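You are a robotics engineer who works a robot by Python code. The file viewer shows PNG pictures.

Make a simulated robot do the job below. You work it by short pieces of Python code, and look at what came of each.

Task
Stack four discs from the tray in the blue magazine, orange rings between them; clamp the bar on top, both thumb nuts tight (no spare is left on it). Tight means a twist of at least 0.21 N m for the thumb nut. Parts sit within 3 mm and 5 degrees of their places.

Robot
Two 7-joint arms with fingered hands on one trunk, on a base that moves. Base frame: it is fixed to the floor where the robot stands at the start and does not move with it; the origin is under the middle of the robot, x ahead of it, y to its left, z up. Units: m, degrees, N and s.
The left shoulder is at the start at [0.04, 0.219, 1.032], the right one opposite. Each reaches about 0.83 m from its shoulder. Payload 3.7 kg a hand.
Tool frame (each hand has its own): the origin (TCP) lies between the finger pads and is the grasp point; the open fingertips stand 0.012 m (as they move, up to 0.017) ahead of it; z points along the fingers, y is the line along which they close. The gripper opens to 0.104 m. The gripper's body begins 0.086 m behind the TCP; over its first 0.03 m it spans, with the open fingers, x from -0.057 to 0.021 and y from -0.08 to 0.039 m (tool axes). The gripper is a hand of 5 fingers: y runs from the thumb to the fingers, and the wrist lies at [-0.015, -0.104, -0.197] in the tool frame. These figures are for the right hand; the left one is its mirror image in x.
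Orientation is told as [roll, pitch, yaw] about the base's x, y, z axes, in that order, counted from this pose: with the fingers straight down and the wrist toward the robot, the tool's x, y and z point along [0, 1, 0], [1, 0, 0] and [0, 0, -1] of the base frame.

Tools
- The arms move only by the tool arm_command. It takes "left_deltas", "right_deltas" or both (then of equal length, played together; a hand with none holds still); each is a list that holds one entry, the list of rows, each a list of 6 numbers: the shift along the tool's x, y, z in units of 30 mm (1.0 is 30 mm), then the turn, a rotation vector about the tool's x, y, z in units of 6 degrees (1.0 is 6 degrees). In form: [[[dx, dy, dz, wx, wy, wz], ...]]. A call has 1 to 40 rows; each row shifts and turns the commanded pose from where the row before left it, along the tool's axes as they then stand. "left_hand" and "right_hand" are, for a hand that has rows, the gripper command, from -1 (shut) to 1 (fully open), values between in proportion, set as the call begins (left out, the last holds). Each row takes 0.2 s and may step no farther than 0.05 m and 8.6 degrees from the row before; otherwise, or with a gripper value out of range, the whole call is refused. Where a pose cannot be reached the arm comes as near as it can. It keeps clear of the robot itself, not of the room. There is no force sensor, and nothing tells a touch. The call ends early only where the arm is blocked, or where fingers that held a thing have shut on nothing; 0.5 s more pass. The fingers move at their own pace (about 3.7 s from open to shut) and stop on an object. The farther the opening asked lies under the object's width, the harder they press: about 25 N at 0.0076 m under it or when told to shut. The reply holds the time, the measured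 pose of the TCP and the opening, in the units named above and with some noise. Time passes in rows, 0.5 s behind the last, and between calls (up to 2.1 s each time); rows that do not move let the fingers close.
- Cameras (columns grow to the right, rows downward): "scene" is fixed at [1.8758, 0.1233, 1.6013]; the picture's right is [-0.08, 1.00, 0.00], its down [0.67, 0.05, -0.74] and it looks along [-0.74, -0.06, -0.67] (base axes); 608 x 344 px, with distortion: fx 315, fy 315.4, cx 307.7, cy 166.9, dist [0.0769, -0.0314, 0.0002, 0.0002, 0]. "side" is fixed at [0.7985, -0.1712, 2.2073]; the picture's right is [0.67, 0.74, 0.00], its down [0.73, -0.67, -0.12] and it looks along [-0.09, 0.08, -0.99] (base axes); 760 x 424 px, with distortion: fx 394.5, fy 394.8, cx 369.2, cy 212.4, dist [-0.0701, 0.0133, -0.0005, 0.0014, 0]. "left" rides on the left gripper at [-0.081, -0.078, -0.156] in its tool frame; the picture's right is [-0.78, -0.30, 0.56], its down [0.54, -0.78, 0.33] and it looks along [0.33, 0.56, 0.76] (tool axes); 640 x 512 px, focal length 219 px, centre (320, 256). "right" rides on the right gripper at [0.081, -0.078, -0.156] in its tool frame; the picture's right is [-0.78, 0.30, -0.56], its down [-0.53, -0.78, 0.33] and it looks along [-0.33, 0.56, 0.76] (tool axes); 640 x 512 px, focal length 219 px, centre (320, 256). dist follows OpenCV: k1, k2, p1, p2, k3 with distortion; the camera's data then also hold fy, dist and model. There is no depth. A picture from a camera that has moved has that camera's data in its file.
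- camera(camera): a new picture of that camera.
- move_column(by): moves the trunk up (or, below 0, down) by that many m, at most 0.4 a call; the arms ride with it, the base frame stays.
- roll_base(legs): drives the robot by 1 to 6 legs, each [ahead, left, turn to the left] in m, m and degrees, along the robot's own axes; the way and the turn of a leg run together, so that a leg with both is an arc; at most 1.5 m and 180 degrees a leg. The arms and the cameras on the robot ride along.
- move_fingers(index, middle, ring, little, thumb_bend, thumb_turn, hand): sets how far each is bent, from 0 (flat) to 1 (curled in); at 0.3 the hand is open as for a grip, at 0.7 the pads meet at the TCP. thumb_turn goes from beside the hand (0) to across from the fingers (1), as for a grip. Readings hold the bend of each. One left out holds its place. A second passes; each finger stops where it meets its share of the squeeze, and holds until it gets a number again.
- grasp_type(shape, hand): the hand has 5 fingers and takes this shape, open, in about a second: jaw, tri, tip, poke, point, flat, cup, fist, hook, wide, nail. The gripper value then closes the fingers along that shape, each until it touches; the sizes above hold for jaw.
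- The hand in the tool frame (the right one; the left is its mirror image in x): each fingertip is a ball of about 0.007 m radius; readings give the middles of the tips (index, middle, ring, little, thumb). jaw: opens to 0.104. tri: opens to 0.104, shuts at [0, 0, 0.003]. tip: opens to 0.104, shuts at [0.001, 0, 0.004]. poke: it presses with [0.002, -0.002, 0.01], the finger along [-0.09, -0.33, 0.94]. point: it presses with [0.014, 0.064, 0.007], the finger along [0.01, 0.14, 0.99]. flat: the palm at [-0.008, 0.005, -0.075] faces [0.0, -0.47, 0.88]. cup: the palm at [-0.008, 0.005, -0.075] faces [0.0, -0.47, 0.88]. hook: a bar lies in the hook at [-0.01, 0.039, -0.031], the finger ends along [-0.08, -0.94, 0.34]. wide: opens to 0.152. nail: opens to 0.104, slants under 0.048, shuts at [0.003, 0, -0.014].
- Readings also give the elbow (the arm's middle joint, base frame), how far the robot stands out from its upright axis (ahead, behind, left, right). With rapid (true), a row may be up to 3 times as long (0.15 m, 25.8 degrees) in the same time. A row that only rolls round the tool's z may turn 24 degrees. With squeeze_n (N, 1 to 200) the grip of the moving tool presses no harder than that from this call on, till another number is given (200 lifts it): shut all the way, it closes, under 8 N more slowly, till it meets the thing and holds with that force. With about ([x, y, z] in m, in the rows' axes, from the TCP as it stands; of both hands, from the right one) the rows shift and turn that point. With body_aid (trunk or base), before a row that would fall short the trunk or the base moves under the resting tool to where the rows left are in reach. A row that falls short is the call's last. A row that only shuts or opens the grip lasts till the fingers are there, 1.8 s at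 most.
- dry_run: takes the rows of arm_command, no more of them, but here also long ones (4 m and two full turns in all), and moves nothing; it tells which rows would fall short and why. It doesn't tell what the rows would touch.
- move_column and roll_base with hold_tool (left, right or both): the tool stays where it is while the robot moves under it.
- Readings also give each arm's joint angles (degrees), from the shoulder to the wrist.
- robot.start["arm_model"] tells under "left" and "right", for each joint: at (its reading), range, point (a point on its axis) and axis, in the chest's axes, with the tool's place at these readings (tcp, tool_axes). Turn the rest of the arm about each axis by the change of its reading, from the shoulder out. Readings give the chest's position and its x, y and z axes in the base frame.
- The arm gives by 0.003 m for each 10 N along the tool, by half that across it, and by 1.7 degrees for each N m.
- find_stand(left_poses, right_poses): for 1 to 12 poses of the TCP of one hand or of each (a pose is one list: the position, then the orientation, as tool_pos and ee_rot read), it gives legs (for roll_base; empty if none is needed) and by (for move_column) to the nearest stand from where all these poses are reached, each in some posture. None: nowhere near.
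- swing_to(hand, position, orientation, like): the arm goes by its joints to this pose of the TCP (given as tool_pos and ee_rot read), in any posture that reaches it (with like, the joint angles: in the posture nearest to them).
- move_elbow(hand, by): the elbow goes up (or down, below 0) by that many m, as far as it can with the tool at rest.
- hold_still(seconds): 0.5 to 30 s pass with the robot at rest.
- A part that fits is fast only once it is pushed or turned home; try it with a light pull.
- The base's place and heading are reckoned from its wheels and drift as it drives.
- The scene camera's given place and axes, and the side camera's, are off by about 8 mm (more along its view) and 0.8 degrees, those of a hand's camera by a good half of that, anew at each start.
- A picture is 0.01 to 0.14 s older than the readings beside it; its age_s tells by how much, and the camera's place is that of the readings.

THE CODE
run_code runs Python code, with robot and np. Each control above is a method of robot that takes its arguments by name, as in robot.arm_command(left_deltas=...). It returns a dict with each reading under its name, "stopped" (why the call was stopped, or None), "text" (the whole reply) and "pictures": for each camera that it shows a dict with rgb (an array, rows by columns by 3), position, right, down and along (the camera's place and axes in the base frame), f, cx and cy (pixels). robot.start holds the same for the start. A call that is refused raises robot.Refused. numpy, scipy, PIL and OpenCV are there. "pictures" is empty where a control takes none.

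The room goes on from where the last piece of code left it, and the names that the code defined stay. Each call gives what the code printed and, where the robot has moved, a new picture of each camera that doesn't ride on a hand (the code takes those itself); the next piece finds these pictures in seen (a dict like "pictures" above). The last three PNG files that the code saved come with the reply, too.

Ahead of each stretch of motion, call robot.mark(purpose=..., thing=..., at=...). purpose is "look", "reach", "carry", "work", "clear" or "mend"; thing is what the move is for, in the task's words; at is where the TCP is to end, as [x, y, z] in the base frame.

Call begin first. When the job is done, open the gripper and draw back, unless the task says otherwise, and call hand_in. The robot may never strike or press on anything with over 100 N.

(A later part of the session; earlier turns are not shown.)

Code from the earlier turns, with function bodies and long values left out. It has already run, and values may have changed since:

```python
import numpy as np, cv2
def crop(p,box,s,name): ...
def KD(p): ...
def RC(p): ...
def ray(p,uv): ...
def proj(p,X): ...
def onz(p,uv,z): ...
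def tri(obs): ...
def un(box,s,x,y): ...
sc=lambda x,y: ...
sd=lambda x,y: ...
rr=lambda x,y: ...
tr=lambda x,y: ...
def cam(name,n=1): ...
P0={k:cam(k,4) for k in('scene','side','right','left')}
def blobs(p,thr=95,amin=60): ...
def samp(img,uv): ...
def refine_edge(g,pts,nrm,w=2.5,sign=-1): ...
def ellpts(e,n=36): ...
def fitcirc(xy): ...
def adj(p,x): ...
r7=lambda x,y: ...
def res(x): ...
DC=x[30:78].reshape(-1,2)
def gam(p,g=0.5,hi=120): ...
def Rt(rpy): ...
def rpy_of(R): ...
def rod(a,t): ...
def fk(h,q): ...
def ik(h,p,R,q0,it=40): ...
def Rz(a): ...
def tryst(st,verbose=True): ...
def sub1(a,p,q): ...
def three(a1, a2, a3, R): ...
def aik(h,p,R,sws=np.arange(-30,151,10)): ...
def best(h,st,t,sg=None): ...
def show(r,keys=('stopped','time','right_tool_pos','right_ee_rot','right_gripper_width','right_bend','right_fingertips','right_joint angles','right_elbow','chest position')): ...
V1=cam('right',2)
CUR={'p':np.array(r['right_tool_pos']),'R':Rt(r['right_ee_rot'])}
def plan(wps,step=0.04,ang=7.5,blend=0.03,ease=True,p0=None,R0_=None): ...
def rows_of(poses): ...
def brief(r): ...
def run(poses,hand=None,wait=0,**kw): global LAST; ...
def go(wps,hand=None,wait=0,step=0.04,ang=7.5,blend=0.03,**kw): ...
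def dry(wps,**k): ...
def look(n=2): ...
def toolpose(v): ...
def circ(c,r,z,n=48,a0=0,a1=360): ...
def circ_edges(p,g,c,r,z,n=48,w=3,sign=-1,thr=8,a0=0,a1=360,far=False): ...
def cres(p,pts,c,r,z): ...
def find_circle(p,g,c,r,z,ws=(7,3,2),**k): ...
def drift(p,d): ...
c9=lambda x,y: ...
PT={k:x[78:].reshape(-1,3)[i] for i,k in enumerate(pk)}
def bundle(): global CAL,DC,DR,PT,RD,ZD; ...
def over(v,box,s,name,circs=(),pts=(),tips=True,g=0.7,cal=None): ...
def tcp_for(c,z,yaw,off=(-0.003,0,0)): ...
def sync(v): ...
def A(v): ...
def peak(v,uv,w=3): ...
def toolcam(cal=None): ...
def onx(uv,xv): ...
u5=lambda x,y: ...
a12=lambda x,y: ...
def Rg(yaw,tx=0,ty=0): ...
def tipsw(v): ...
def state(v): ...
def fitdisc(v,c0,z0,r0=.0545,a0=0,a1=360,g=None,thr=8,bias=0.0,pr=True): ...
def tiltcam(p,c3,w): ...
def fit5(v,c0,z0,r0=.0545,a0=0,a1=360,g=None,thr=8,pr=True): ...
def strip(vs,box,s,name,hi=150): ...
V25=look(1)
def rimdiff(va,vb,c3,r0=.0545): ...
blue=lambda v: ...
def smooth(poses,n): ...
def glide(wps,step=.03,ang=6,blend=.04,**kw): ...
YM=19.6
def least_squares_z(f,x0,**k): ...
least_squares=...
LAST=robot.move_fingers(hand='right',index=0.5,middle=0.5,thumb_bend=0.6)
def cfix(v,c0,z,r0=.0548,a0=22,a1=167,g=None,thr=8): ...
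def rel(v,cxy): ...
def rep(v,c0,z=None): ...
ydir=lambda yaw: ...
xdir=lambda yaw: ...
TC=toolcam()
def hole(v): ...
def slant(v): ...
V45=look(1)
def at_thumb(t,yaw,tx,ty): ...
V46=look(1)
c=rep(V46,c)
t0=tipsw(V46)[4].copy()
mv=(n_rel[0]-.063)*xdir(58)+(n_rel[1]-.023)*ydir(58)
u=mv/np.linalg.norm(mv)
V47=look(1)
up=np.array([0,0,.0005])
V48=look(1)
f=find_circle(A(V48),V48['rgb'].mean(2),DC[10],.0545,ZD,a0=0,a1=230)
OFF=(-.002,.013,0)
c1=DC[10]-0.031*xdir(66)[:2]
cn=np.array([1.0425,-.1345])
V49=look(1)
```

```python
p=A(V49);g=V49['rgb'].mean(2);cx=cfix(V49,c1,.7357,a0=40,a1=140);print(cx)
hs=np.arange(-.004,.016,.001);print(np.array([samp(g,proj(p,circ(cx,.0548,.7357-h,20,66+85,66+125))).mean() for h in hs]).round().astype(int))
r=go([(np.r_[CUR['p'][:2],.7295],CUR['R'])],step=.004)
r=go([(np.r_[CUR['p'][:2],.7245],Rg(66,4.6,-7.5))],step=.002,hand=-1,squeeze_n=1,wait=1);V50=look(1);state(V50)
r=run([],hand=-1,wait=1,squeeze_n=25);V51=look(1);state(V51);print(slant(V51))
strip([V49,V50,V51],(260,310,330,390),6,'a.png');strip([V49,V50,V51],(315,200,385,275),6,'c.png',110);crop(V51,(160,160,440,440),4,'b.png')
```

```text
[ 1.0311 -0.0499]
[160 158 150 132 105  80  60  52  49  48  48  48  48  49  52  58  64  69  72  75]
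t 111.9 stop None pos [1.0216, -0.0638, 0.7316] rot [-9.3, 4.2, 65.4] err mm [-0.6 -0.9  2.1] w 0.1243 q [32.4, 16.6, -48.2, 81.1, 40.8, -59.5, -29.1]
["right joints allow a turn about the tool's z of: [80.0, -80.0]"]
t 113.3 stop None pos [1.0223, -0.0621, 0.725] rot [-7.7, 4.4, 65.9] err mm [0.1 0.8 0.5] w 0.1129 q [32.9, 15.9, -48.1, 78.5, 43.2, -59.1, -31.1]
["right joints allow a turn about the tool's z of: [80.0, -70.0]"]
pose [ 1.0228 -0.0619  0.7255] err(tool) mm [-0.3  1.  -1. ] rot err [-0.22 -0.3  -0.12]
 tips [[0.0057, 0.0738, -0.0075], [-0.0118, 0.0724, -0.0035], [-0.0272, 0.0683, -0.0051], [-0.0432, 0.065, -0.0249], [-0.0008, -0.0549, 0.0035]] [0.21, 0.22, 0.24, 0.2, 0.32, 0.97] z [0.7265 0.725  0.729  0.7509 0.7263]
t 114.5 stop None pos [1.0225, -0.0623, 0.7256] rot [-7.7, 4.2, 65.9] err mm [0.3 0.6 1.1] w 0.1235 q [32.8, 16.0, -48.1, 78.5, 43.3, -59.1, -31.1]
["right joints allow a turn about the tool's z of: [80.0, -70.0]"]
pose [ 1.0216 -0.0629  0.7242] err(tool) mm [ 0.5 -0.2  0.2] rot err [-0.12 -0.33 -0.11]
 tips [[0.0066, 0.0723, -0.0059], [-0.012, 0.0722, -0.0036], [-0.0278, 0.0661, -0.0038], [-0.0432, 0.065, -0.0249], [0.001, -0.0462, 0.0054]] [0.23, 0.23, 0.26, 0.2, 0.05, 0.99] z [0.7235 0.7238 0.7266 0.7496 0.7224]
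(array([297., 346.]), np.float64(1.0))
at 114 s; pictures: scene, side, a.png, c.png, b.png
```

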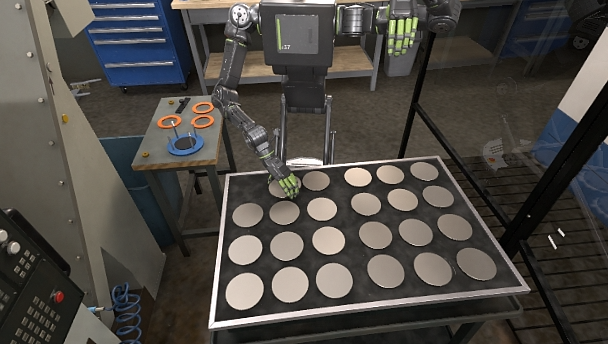

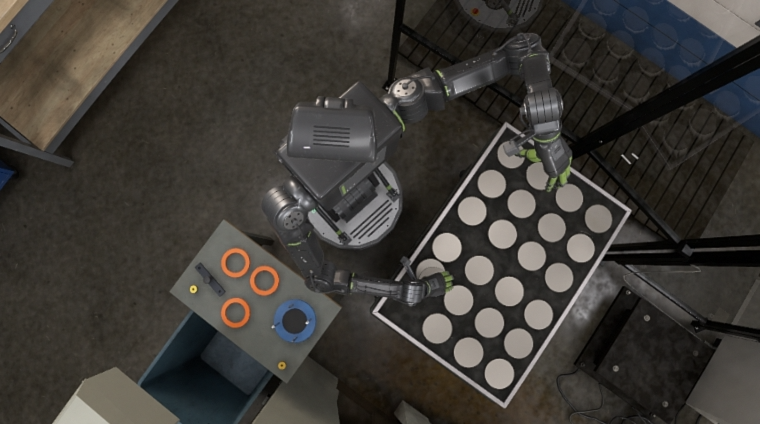

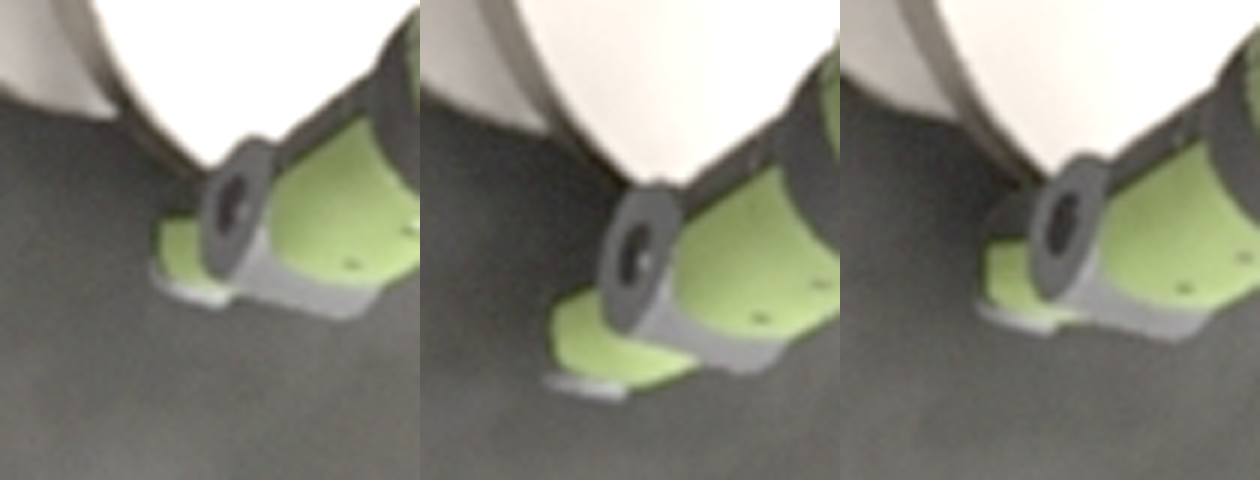

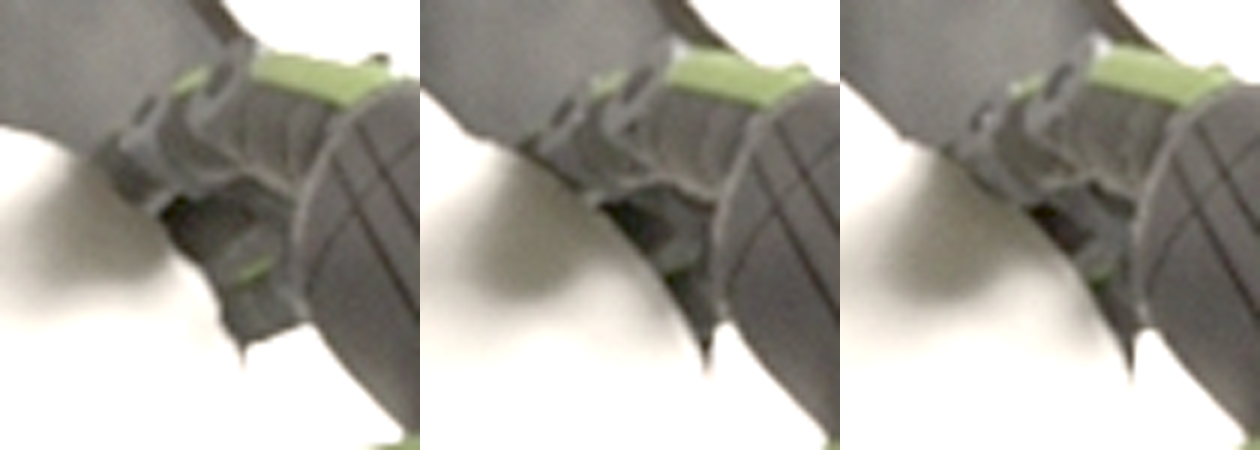

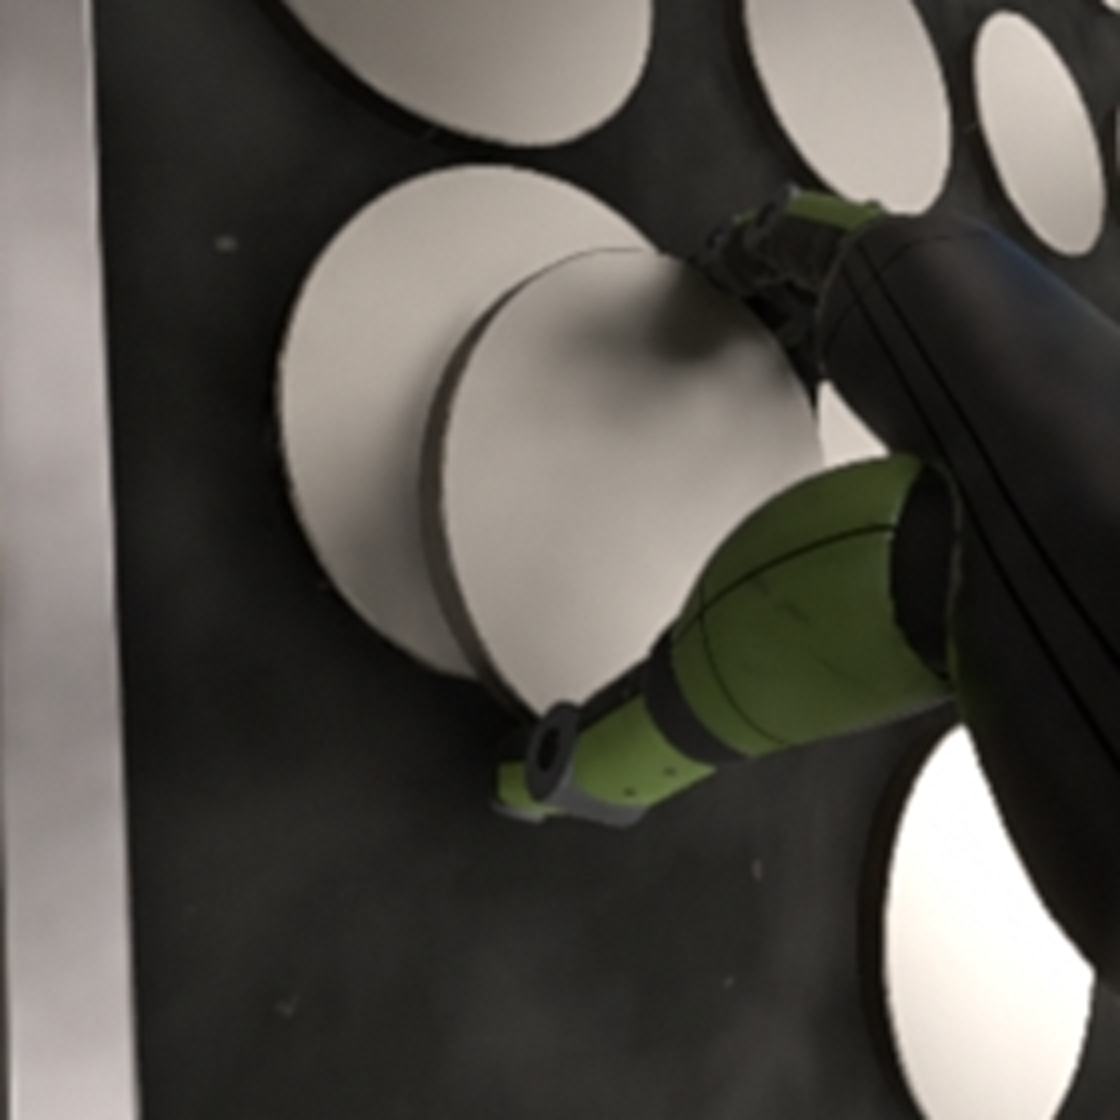

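```python
cx=cfix(V51,c1,.7315,a0=10,a1=160);OFF=(*rel(V51,cx),0);print(OFF)
MC=np.array([.7916,-.5237])
robot.mark(purpose='carry',thing='first disc',at=list(tcp_for(MC,.737,YM,OFF)))
r=glide([(CUR['p']+[0,-.003,.03],Rg(66,4.4,-7.8),.012),(np.array([.985,-.20,.79]),Rg(48,4.4,-7.8))],step=.03,blend=.015)
V52=look(1);state(V52)
strip([V51,V52],(250,200,390,380),5,'a.png',200)
```

```text
(np.float64(-0.0022231060958439928), np.float64(0.012907561511665057), 0)
t 117.2 stop None pos [0.9849, -0.2016, 0.7896] rot [-8.1, 4.6, 47.8] err mm [-0.1 -1.6 -0.4] w 0.1223 q [22.4, 36.8, -35.9, 105.5, 41.7, -67.2, -12.3]
["right joints allow a turn about the tool's z of: [120.0, -180.0]"]
pose [ 0.9846 -0.2007  0.7915] err(tool) mm [-0.4 -0.9 -1.4] rot err [ 0.05 -0.4  -0.14]
 tips [[0.0072, 0.0712, -0.006], [-0.0113, 0.0702, -0.003], [-0.0268, 0.0652, -0.0029], [-0.0432, 0.065, -0.0249], [-0.0004, -0.0476, 0.004]] [0.23, 0.24, 0.26, 0.2, 0.0, 0.98] z [0.7909 0.7906 0.7931 0.8172 0.7913]
at 117 s; pictures: scene, side, a.png
```

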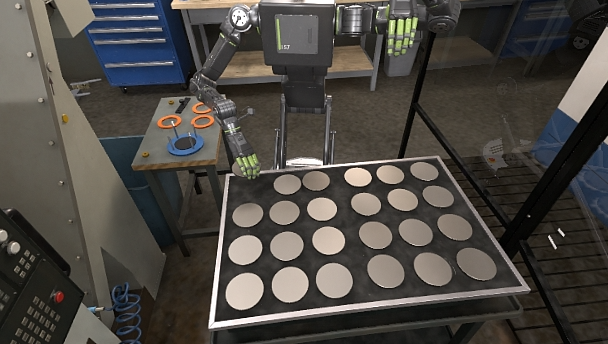

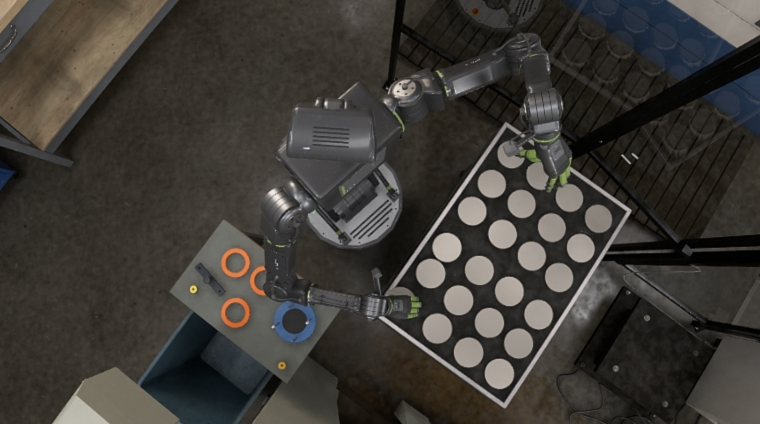

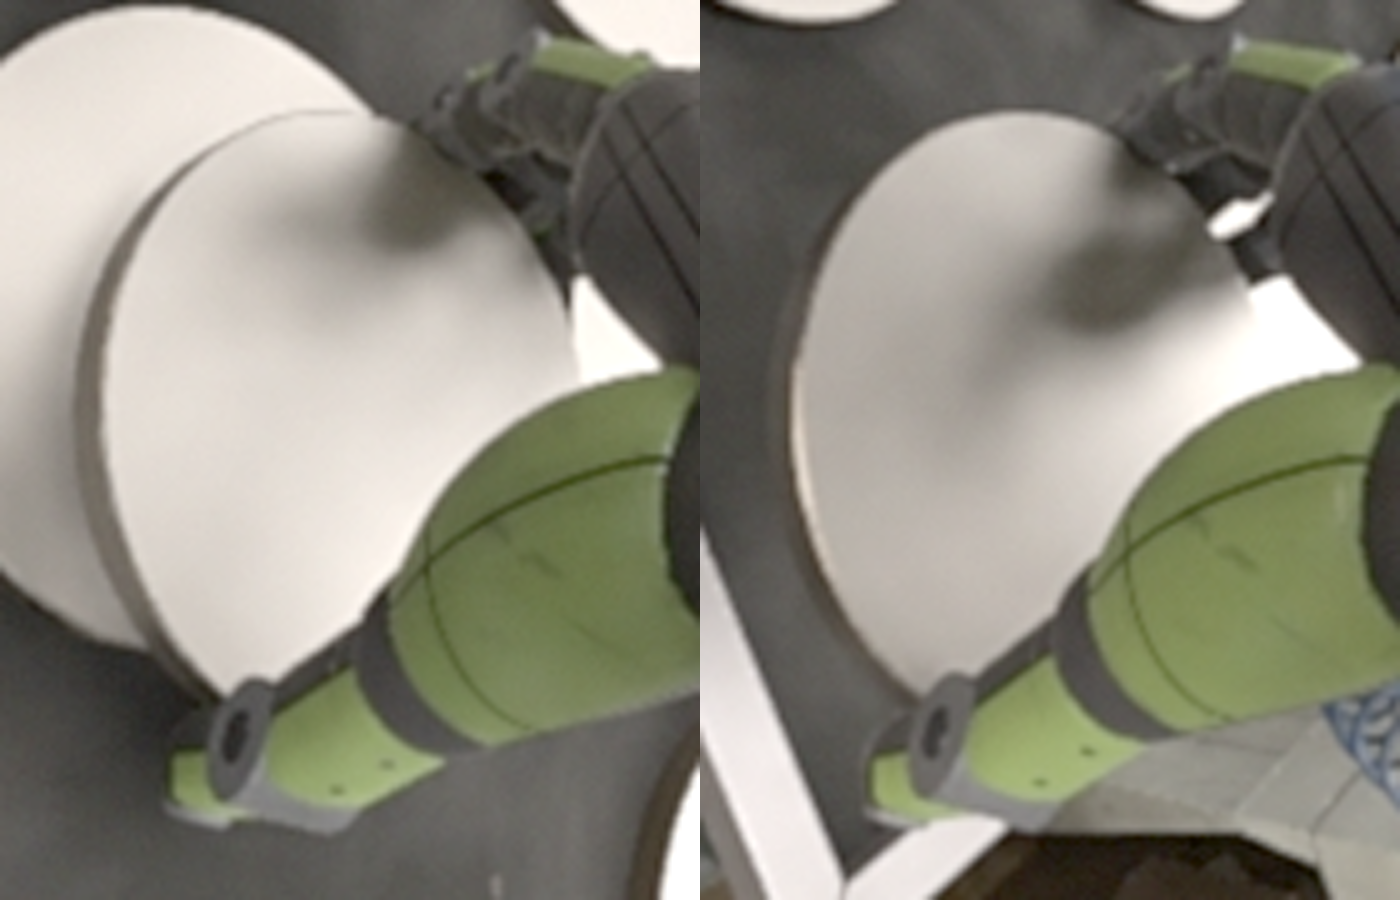

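```python
def edges_tool(v,x,r0,a0,a1,w,thr=4,g=None,n=None):
    g=v['rgb'].mean(2) if g is None else g
    return circ_edges(disc_cam(x),g,np.zeros(2),r0,0,n=n or int((a1-a0)/3),w=w,a0=a0,a1=a1,thr=thr)
def disc_cam(x):
    """x: centre in the tool frame, and the (tilt, roll) of the hand at which the part is level. Part frame: x along the tool's y, y along the tool's x, z up"""
    R=Rg(0,x[3],x[4]);Rc,C=RC(TC);q=dict(TC);q['position']=R@(C-x[:3]);q['right'],q['down'],q['along']=Rc@R.T;return q
def inhand(v,x0=(-.002,.013,-.006,4.4,-8),r0=.0548,a0=-40,a1=165,g=None,thr=4,pr=True):
    x=np.array(x0,float)
    for w in(6,3,2):
        pts=edges_tool(v,x,r0,a0,a1,w,thr,g)
        s=least_squares(lambda x:cres(disc_cam(x),pts,np.zeros(2),r0,0),x,x_scale=[.001]*3+[1,1],loss='cauchy',f_scale=.5);x=s.x
    if pr: print('in hand',(x[:3]*1e3).round(1),x[3:].round(1),len(pts),np.sqrt(np.mean(s.fun**2)).round(2))
    return x
for v in(V25,V46,V49): inhand(v,(-.002,.013,0,4.4,-8))
xa=inhand(V51);xb=inhand(V52)
for v in(V51,V52):
    print(np.round([np.median(cres(disc_cam(xa),edges_tool(v,xa,.0548,a,a+15,5,2),np.zeros(2),.0548,0)) for a in range(-35,165,15)],1))
```

```text
in hand [-2.5 13.   1.5] [ 4.4 -8.2] 64 0.33
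in hand [-2.4 15.6  2.2] [ 6.5 -9.3] 64 0.29
in hand [-2.5 17.2  2.7] [  4.9 -12.8] 63 0.44
in hand [-4.3 14.3 -4.6] [ 4.9 -6.5] 63 0.44
in hand [-3.  14.1 -3. ] [ 6.1 -8. ] 58 0.31
[-0.2  0.1  0.2  0.1  2.2 -0.2 -0.3  0.1  0.2  0.1 -0.  -0.2  0.   0.4]
[-1.2 -1.  -0.9 -0.7  0.3  0.7  1.2  1.2  1.2  1.   2.2  2.4  2.2  1.3]
at 117 s; pictures: none, as the robot has not moved
```

```python
OFF=(-.0018,.012,0);Rm=Rg(YM,4.5,-9.0)
r=glide([(np.r_[tcp_for(MC,0,YM,OFF)[:2]+[.10,.16],.84],Rg(33,4.5,-8.7)),(tcp_for(MC,.838,YM,OFF),Rm)],step=.035)
V53=look(2);state(V53);inhand(V53)
crop(V53,(200,190,400,410),5,'a.png');strip([V51,V52,V53],(315,200,385,275),6,'b.png',110)
```

```text
t 121.2 stop None pos [0.7802, -0.5246, 0.8389] rot [-9.0, 4.6, 19.3] err mm [0.5 1.4 0.9] w 0.123 q [-48.0, 42.3, 47.5, 117.6, 68.8, -62.6, -34.9]
["right joints allow a turn about the tool's z of: [310.0, -300.0]"]
pose [ 0.7789 -0.525   0.8407] err(tool) mm [ 0.8 -0.6 -2.8] rot err [ 0.02  0.11 -0.18]
 tips [[0.0072, 0.0712, -0.006], [-0.0113, 0.0702, -0.003], [-0.0268, 0.0652, -0.0029], [-0.0432, 0.065, -0.0249], [-0.0004, -0.0476, 0.004]] [0.24, 0.24, 0.26, 0.2, 0.0, 0.98] z [0.8398 0.8398 0.8425 0.8667 0.8406]
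in hand [-2.9 13.6 -3.4] [ 6.1 -8.7] 59 0.52
at 121 s; pictures: scene, side, a.png, b.png
```

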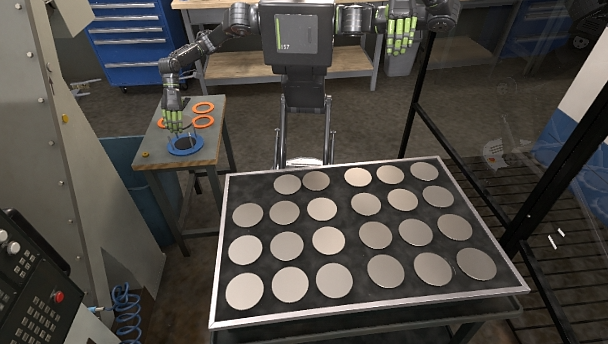

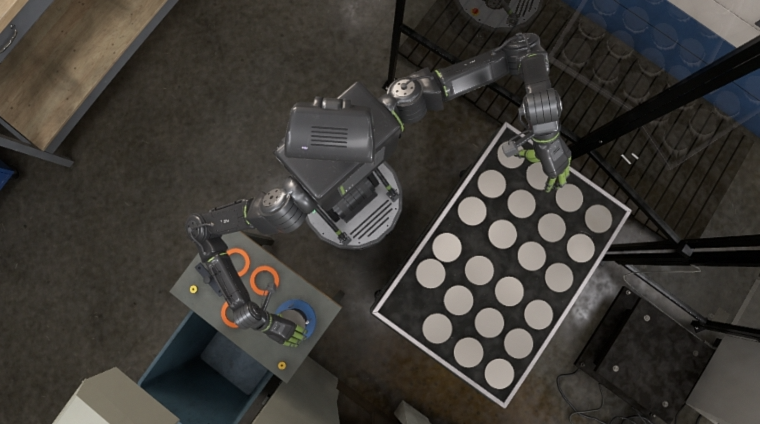

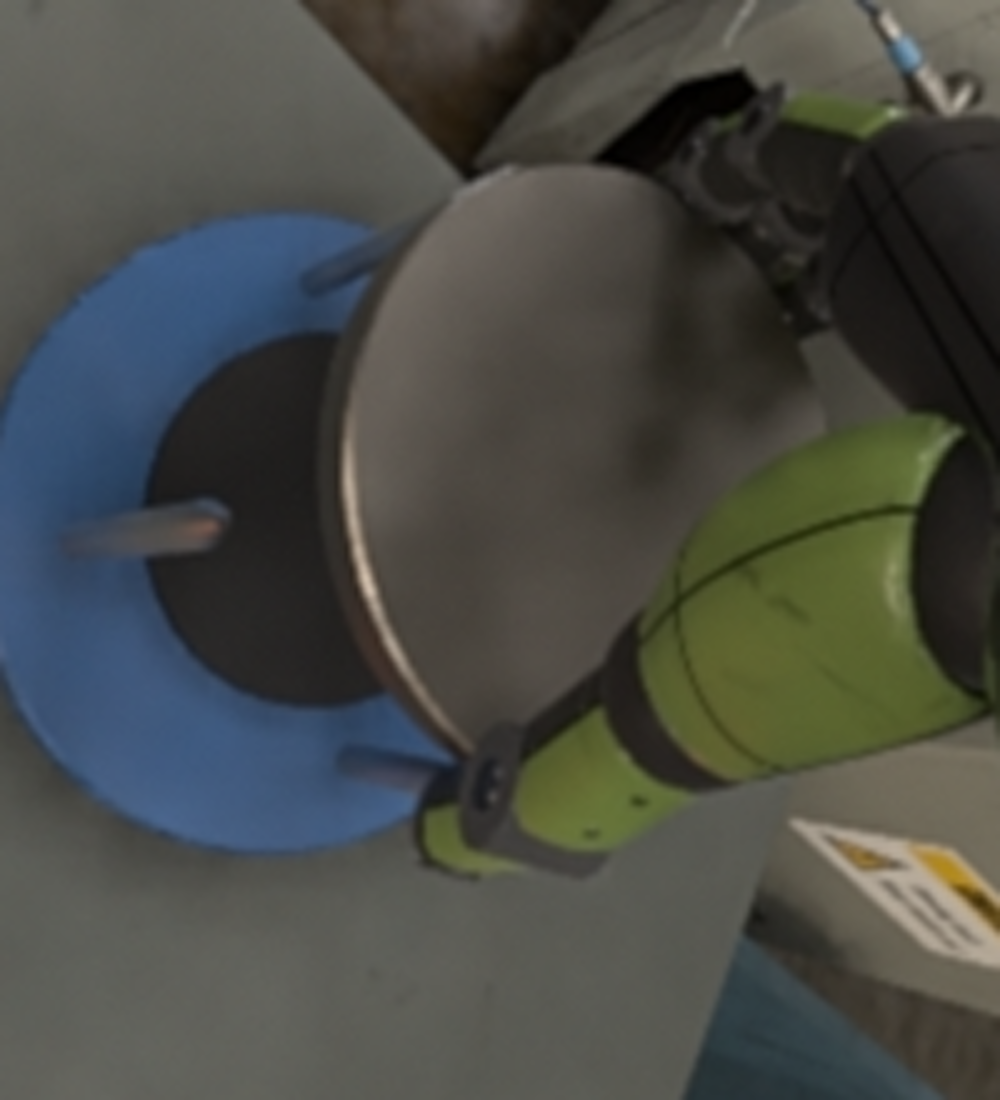

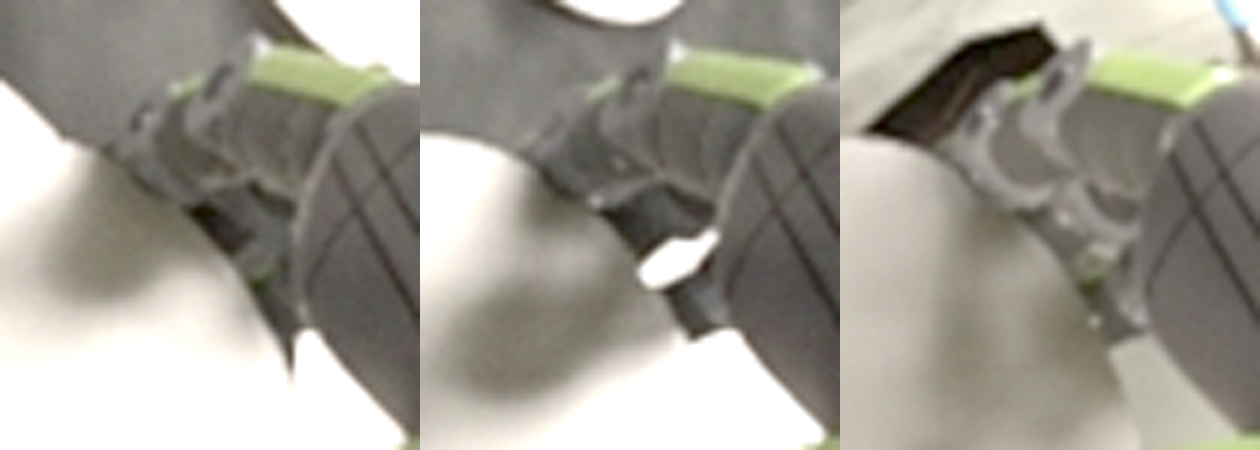

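```python
ZB,ZP=.7289,.7335
def magfit(v,a0=-10,a1=200,ped=True):
    p=A(v);yaw=rpy_of(toolpose(v)[1])[2];g=blue(v)
    f2=find_circle(p,g,MC,.0785,ZB,sign=-1,thr=4,ws=(5,3,2),a0=yaw+20,a1=yaw+200,n=72)
    out=[f2]
    if ped: out.append(find_circle(p,g,MC,.0455,ZP,sign=1,thr=4,ws=(5,3,2),a0=yaw+20,a1=yaw+200,n=72))
    for f in out: print('mag',f[0],round(f[1],4),len(f[2]),round(f[3],2),'rel',(rel(v,f[0])*1e3).round(1))
    return out
f=magfit(V53)
obs=[(A(V53),f[1][2],f[0][2])]
for v in(V1,P0['side'],P0['scene']):
    p=A(v);obs.append((p,find_circle(p,blue(v),MC,.046,ZP,sign=1,thr=4,ws=(3,2))[2],find_circle(p,blue(v),MC,.079,ZB,sign=-1,thr=4,ws=(3,2))[2]))
for k in(1,2):
    s=least_squares(lambda x:np.concatenate([cres(o[0],o[k],x[:2],x[2],x[3]) for o in obs]),np.r_[MC,.06,.735],x_scale=.001);print(s.x)
print('disc rel',[(rel(v,cfix(v,toolpose(v)[0][:2]+.012*ydir(y)[:2],toolpose(v)[0][2]+.0055,a0=10,a1=160,thr=3))*1e3).round(1) for v,y in((V52,48),(V53,20))])
pts=[np.r_[PT[k][:2],z] for k in('studA','studB','postC','postD') for z in(ZB,PT[k][2])]
over(V53,(190,190,400,410),5,'a.png',circs=[(MC,.0455,ZP),(MC,.0785,ZB)],pts=pts)
s1=cam('scene',2);s2=cam('side',2);tp,tR=toolpose(V53);dc=tp+tR@[-.0028,.0125,-.0045]
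over(s1,(145,90,215,165),12,'b.png',circs=[(dc[:2],.055,dc[2],24)],pts=pts);over(s2,(255,290,325,360),12,'c.png',circs=[(dc[:2],.055,dc[2],24)],pts=pts)
```

```text
mag [ 0.7912 -0.5232] 0.0783 72 0.32 rel [-2.4 12.2]
mag [ 0.7912 -0.5233] 0.0457 66 0.17 rel [-2.5 12.2]
[ 0.7913 -0.5234  0.0457  0.7332]
[ 0.7914 -0.5234  0.0785  0.7289]
disc rel [array([-1.5, 12.5]), array([-1.3, 12.1])]
at 121 s; pictures: a.png, b.png, c.png
```

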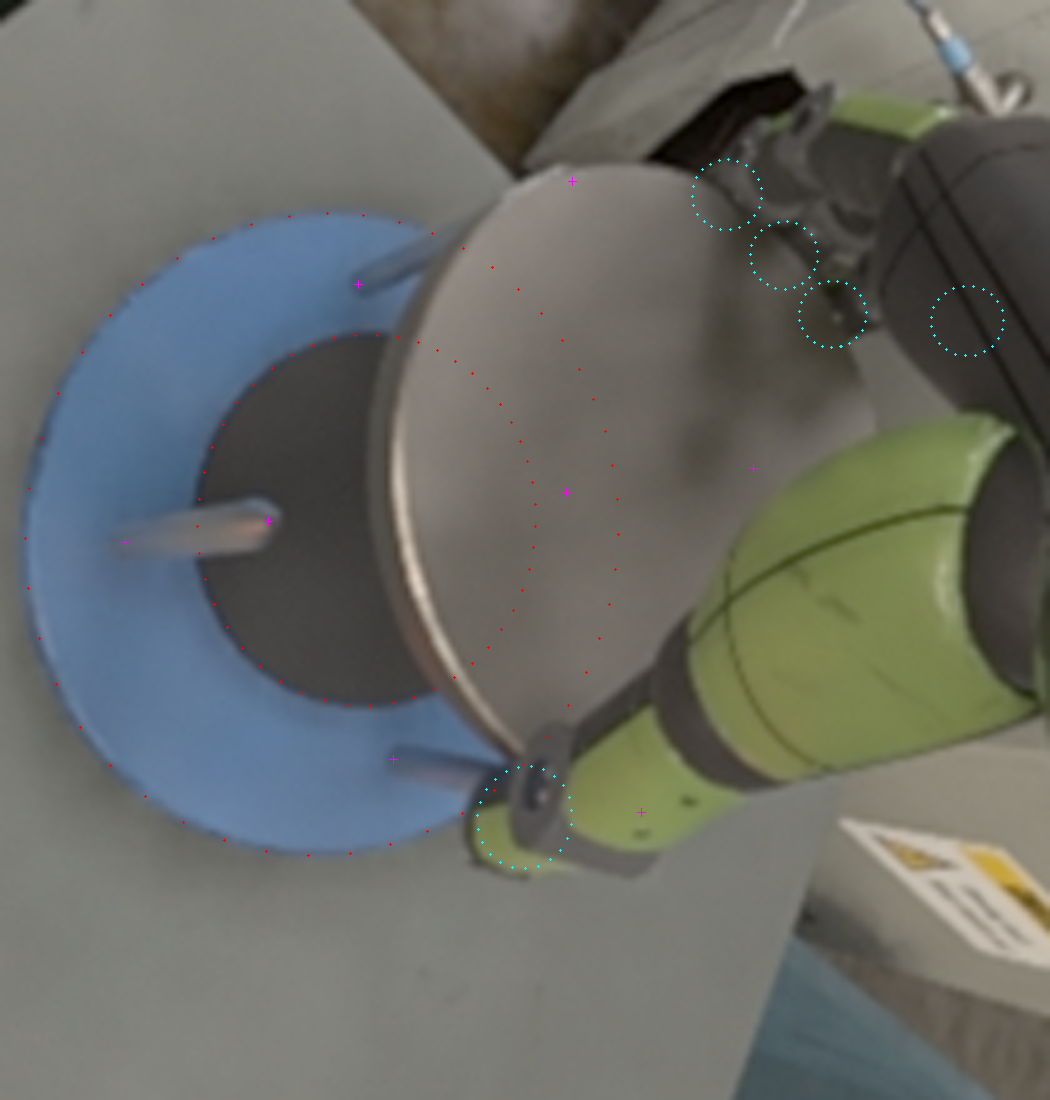

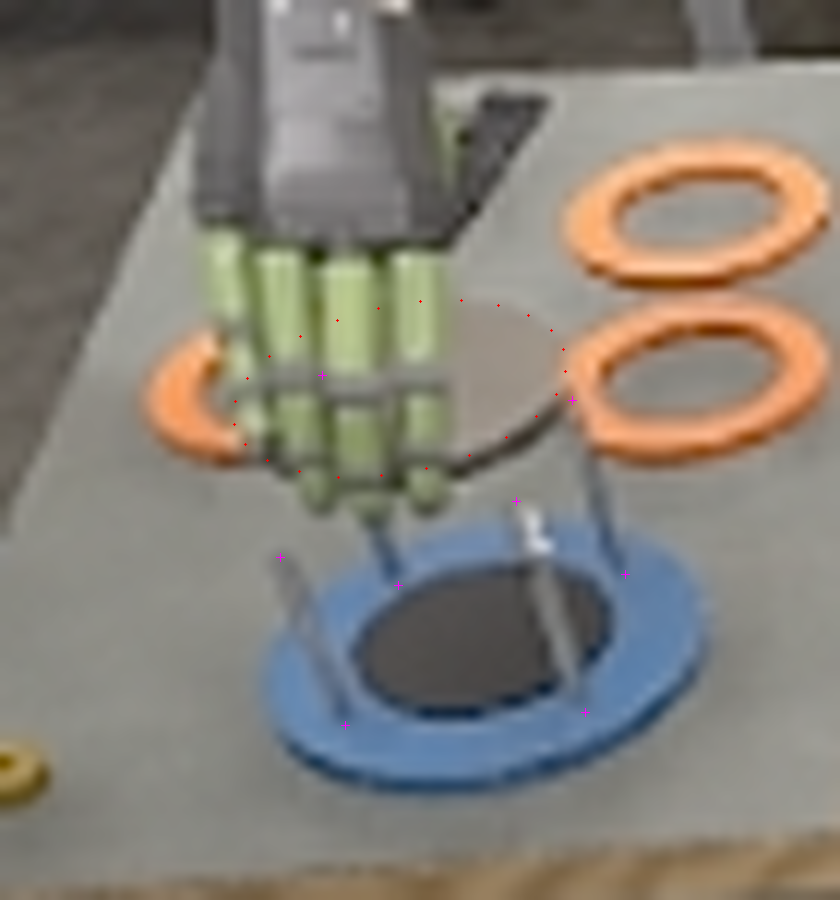

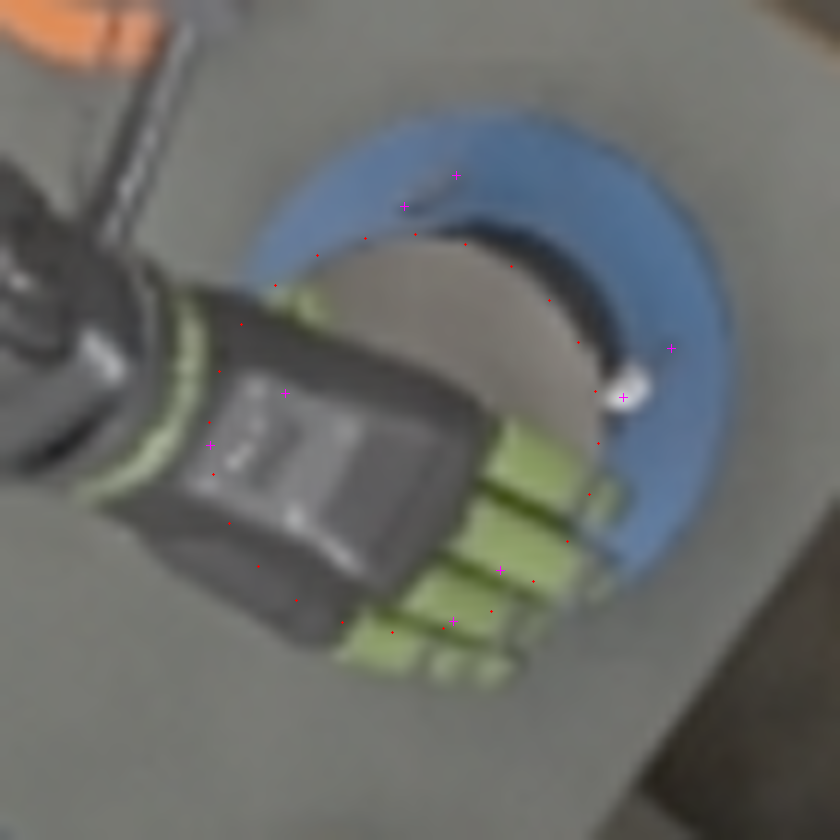

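```python
MC=np.array([.7913,-.5234])
p=CUR['p']-.0008*xdir(YM);p[2]=.8225
r=go([(p,Rm)],step=.006)
V54=look(2);state(V54);inhand(V54);magfit(V54)
over(V54,(190,190,400,410),5,'a.png',pts=pts,tips=False)
s2=cam('side',2);over(s2,(255,290,325,360),12,'c.png',pts=pts)
```

```text
t 122.4 stop None pos [0.78, -0.5257, 0.8248] rot [-9.0, 4.2, 19.4] err mm [0.  1.1 2.3] w 0.1227 q [-47.1, 41.7, 45.1, 115.8, 68.1, -60.5, -36.4]
["right joints allow a turn about the tool's z of: [300.0, -180.0]"]
pose [ 0.7796 -0.5247  0.8246] err(tool) mm [ 1.7  0.2 -2.4] rot err [-0.31  0.08 -0.23]
 tips [[0.006, 0.0715, -0.0063], [-0.012, 0.0708, -0.0031], [-0.0268, 0.0652, -0.0029], [-0.0432, 0.065, -0.0249], [0.0009, -0.0469, 0.0037]] [0.23, 0.24, 0.26, 0.2, 0.0, 0.98] z [0.8246 0.8243 0.8268 0.851  0.8242]
in hand [-2.4 12.5 -5.5] [  5.3 -13.6] 53 0.57
mag [ 0.7905 -0.5228] 0.0781 72 0.3 rel [-1.8 11. ]
mag [ 0.7902 -0.5225] 0.0454 65 0.19 rel [-1.5 10.8]
at 122 s; pictures: scene, side, a.png, c.png
```

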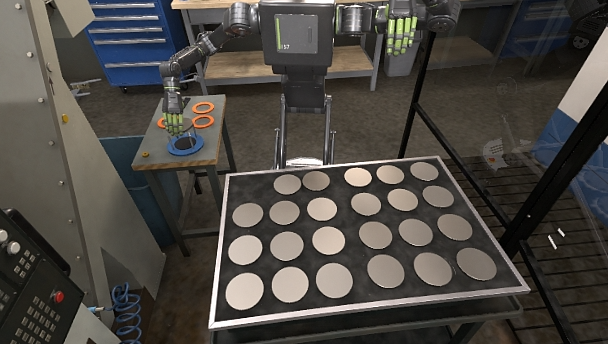

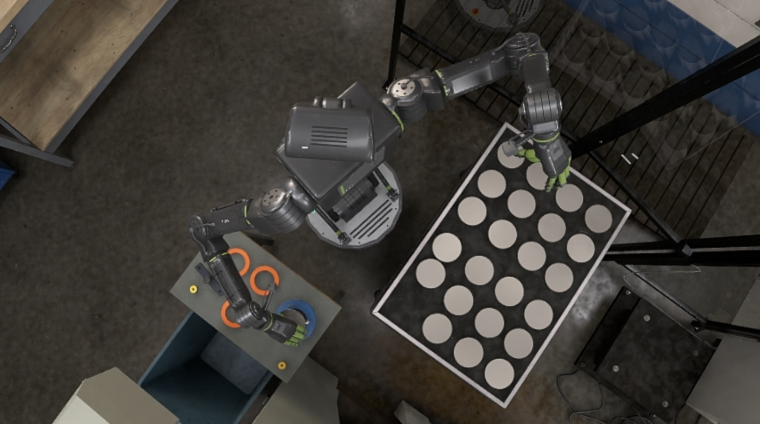

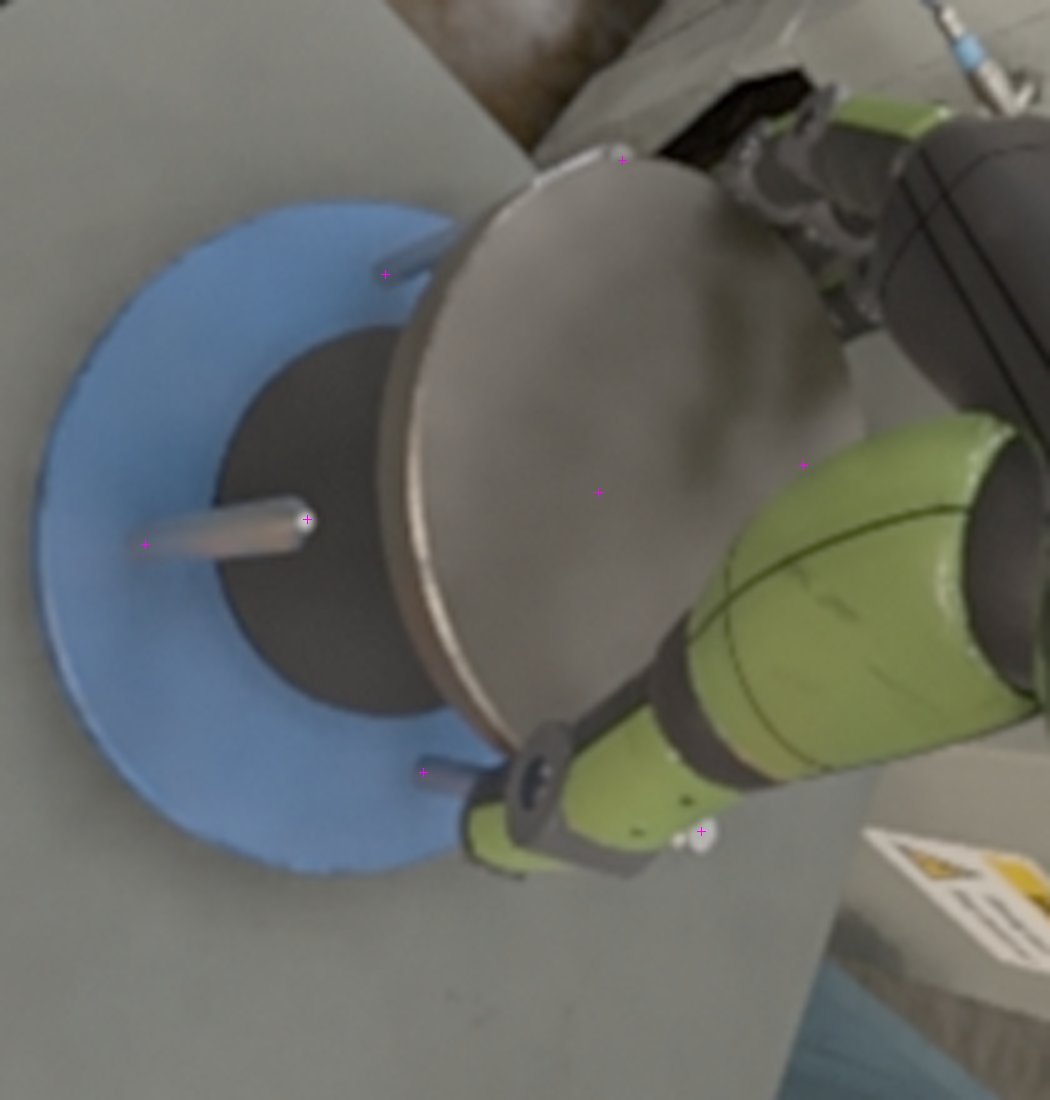

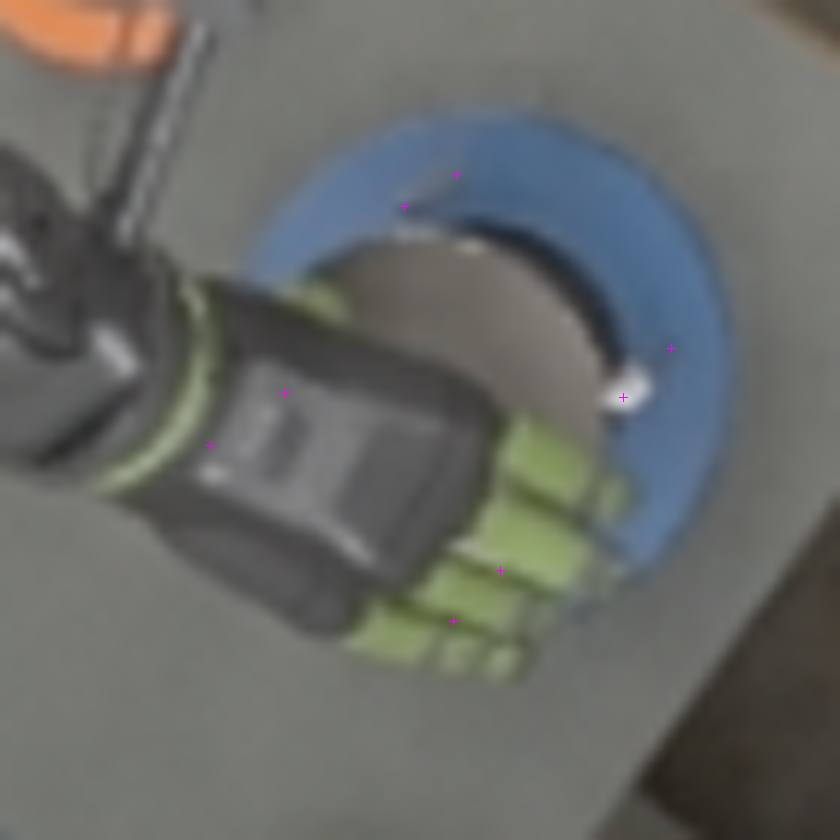

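```python
uB=(PT['studB']-PT['studA'])*[1,1,0];uB/=np.linalg.norm(uB)
p=CUR['p']-.0020*uB
r=go([(p,Rm,.002),(p-[0,0,.006],Rm,.003)],blend=0)
V55=look(2);state(V55);inhand(V55);magfit(V55)
strip([V53,V54,V55],(240,200,380,380),4,'a.png',220)
```

```text
t 123.7 stop None pos [0.7791, -0.5279, 0.8167] rot [-9.0, 4.6, 19.4] err mm [0.3 0.5 0.2] w 0.1224 q [-46.9, 41.4, 44.2, 114.9, 67.7, -59.8, -37.1]
["right joints allow a turn about the tool's z of: [310.0, -180.0]"]
pose [ 0.7791 -0.5266  0.8173] err(tool) mm [ 1.5  0.8 -1.1] rot err [-0.03  0.12 -0.17]
 tips [[0.006, 0.0715, -0.0063], [-0.0109, 0.0704, -0.0028], [-0.0272, 0.0661, -0.0029], [-0.0432, 0.065, -0.0249], [0.0003, -0.047, 0.005]] [0.23, 0.24, 0.26, 0.2, 0.0, 0.98] z [0.817  0.8162 0.8192 0.8434 0.816 ]
in hand [-2.5 12.4 -5.3] [  5.  -10.5] 54 0.61
mag [ 0.7915 -0.5224] 0.0781 72 0.36 rel [-0.2 13.1]
mag [ 0.7912 -0.5224] 0.0454 62 0.16 rel [-0.1 12.8]
at 124 s; pictures: scene, side, a.png
```

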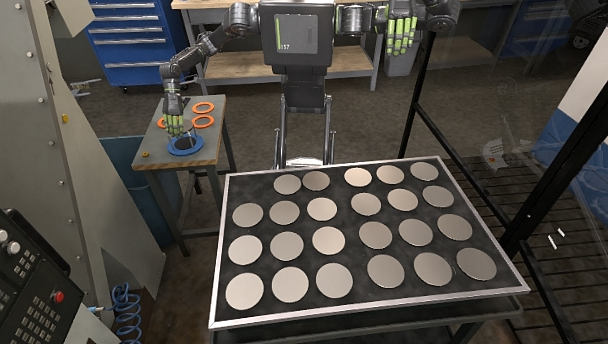

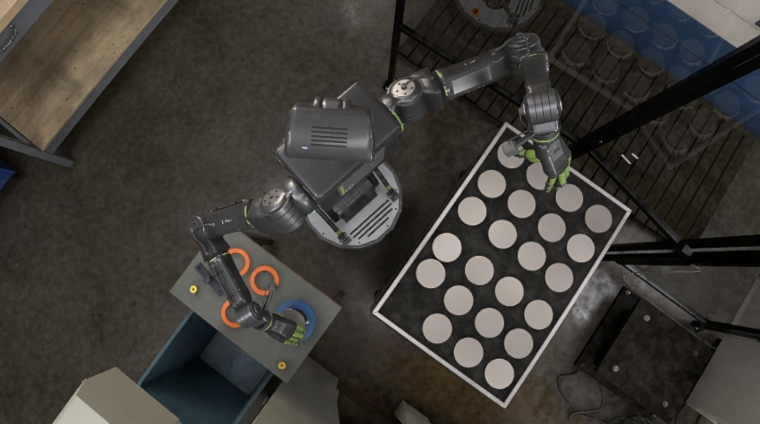

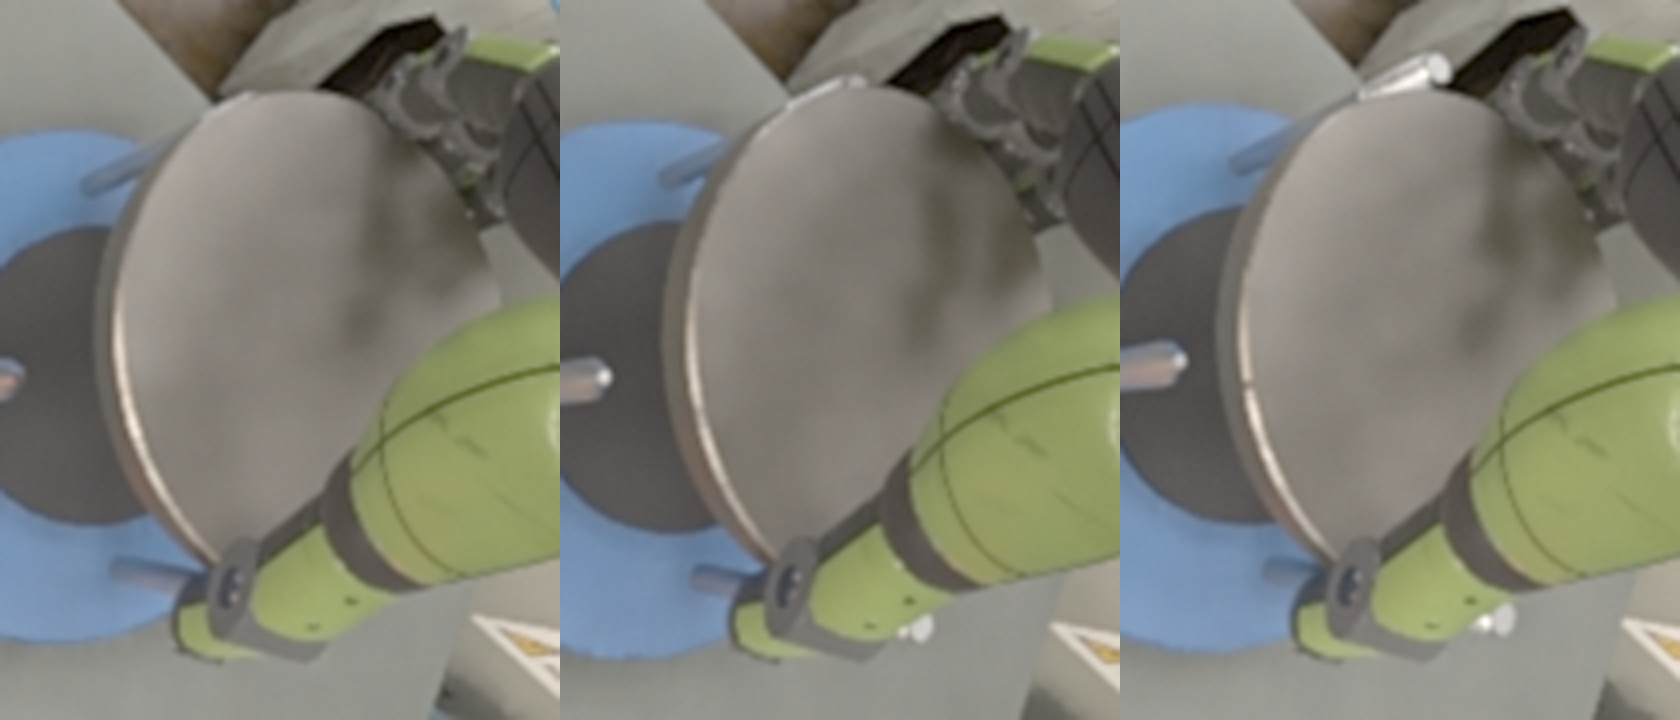

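```python
uC=np.array([-uB[1],uB[0],0])
p=CUR['p']+.0005*uC+.0003*uB;p[2]=.772
r=go([(p,Rg(YM,4.5,-9.5))],step=.007)
V56=look(2);state(V56);inhand(V56);magfit(V56,ped=False)
crop(V56,(190,170,420,410),4,'a.png');crop(cam('scene',2),(145,95,215,165),12,'b.png')
```

```text
t 125.7 stop None pos [0.7783, -0.5283, 0.772] rot [-9.5, 4.2, 19.3] err mm [-0.3 -0.4  0. ] w 0.1224 q [-44.3, 39.2, 37.5, 110.0, 64.7, -54.0, -40.8]
["right joints allow a turn about the tool's z of: [100.0, -180.0]"]
pose [ 0.7784 -0.5264  0.7706] err(tool) mm [1.7 0.4 1.1] rot err [-0.25 -0.16 -0.03]
 tips [[0.0068, 0.0709, -0.0056], [-0.0119, 0.0711, -0.0039], [-0.0272, 0.0661, -0.0029], [-0.0432, 0.065, -0.0249], [0.0003, -0.047, 0.005]] [0.23, 0.24, 0.26, 0.2, 0.0, 0.99] z [0.7698 0.7712 0.7732 0.7976 0.7691]
in hand [-3. 13. -4.] [ 5.  -6.7] 53 0.32
mag [ 0.7889 -0.522 ] 0.0769 67 0.48 rel [ 0.6 11.4]
at 126 s; pictures: scene, side, a.png, b.png
```

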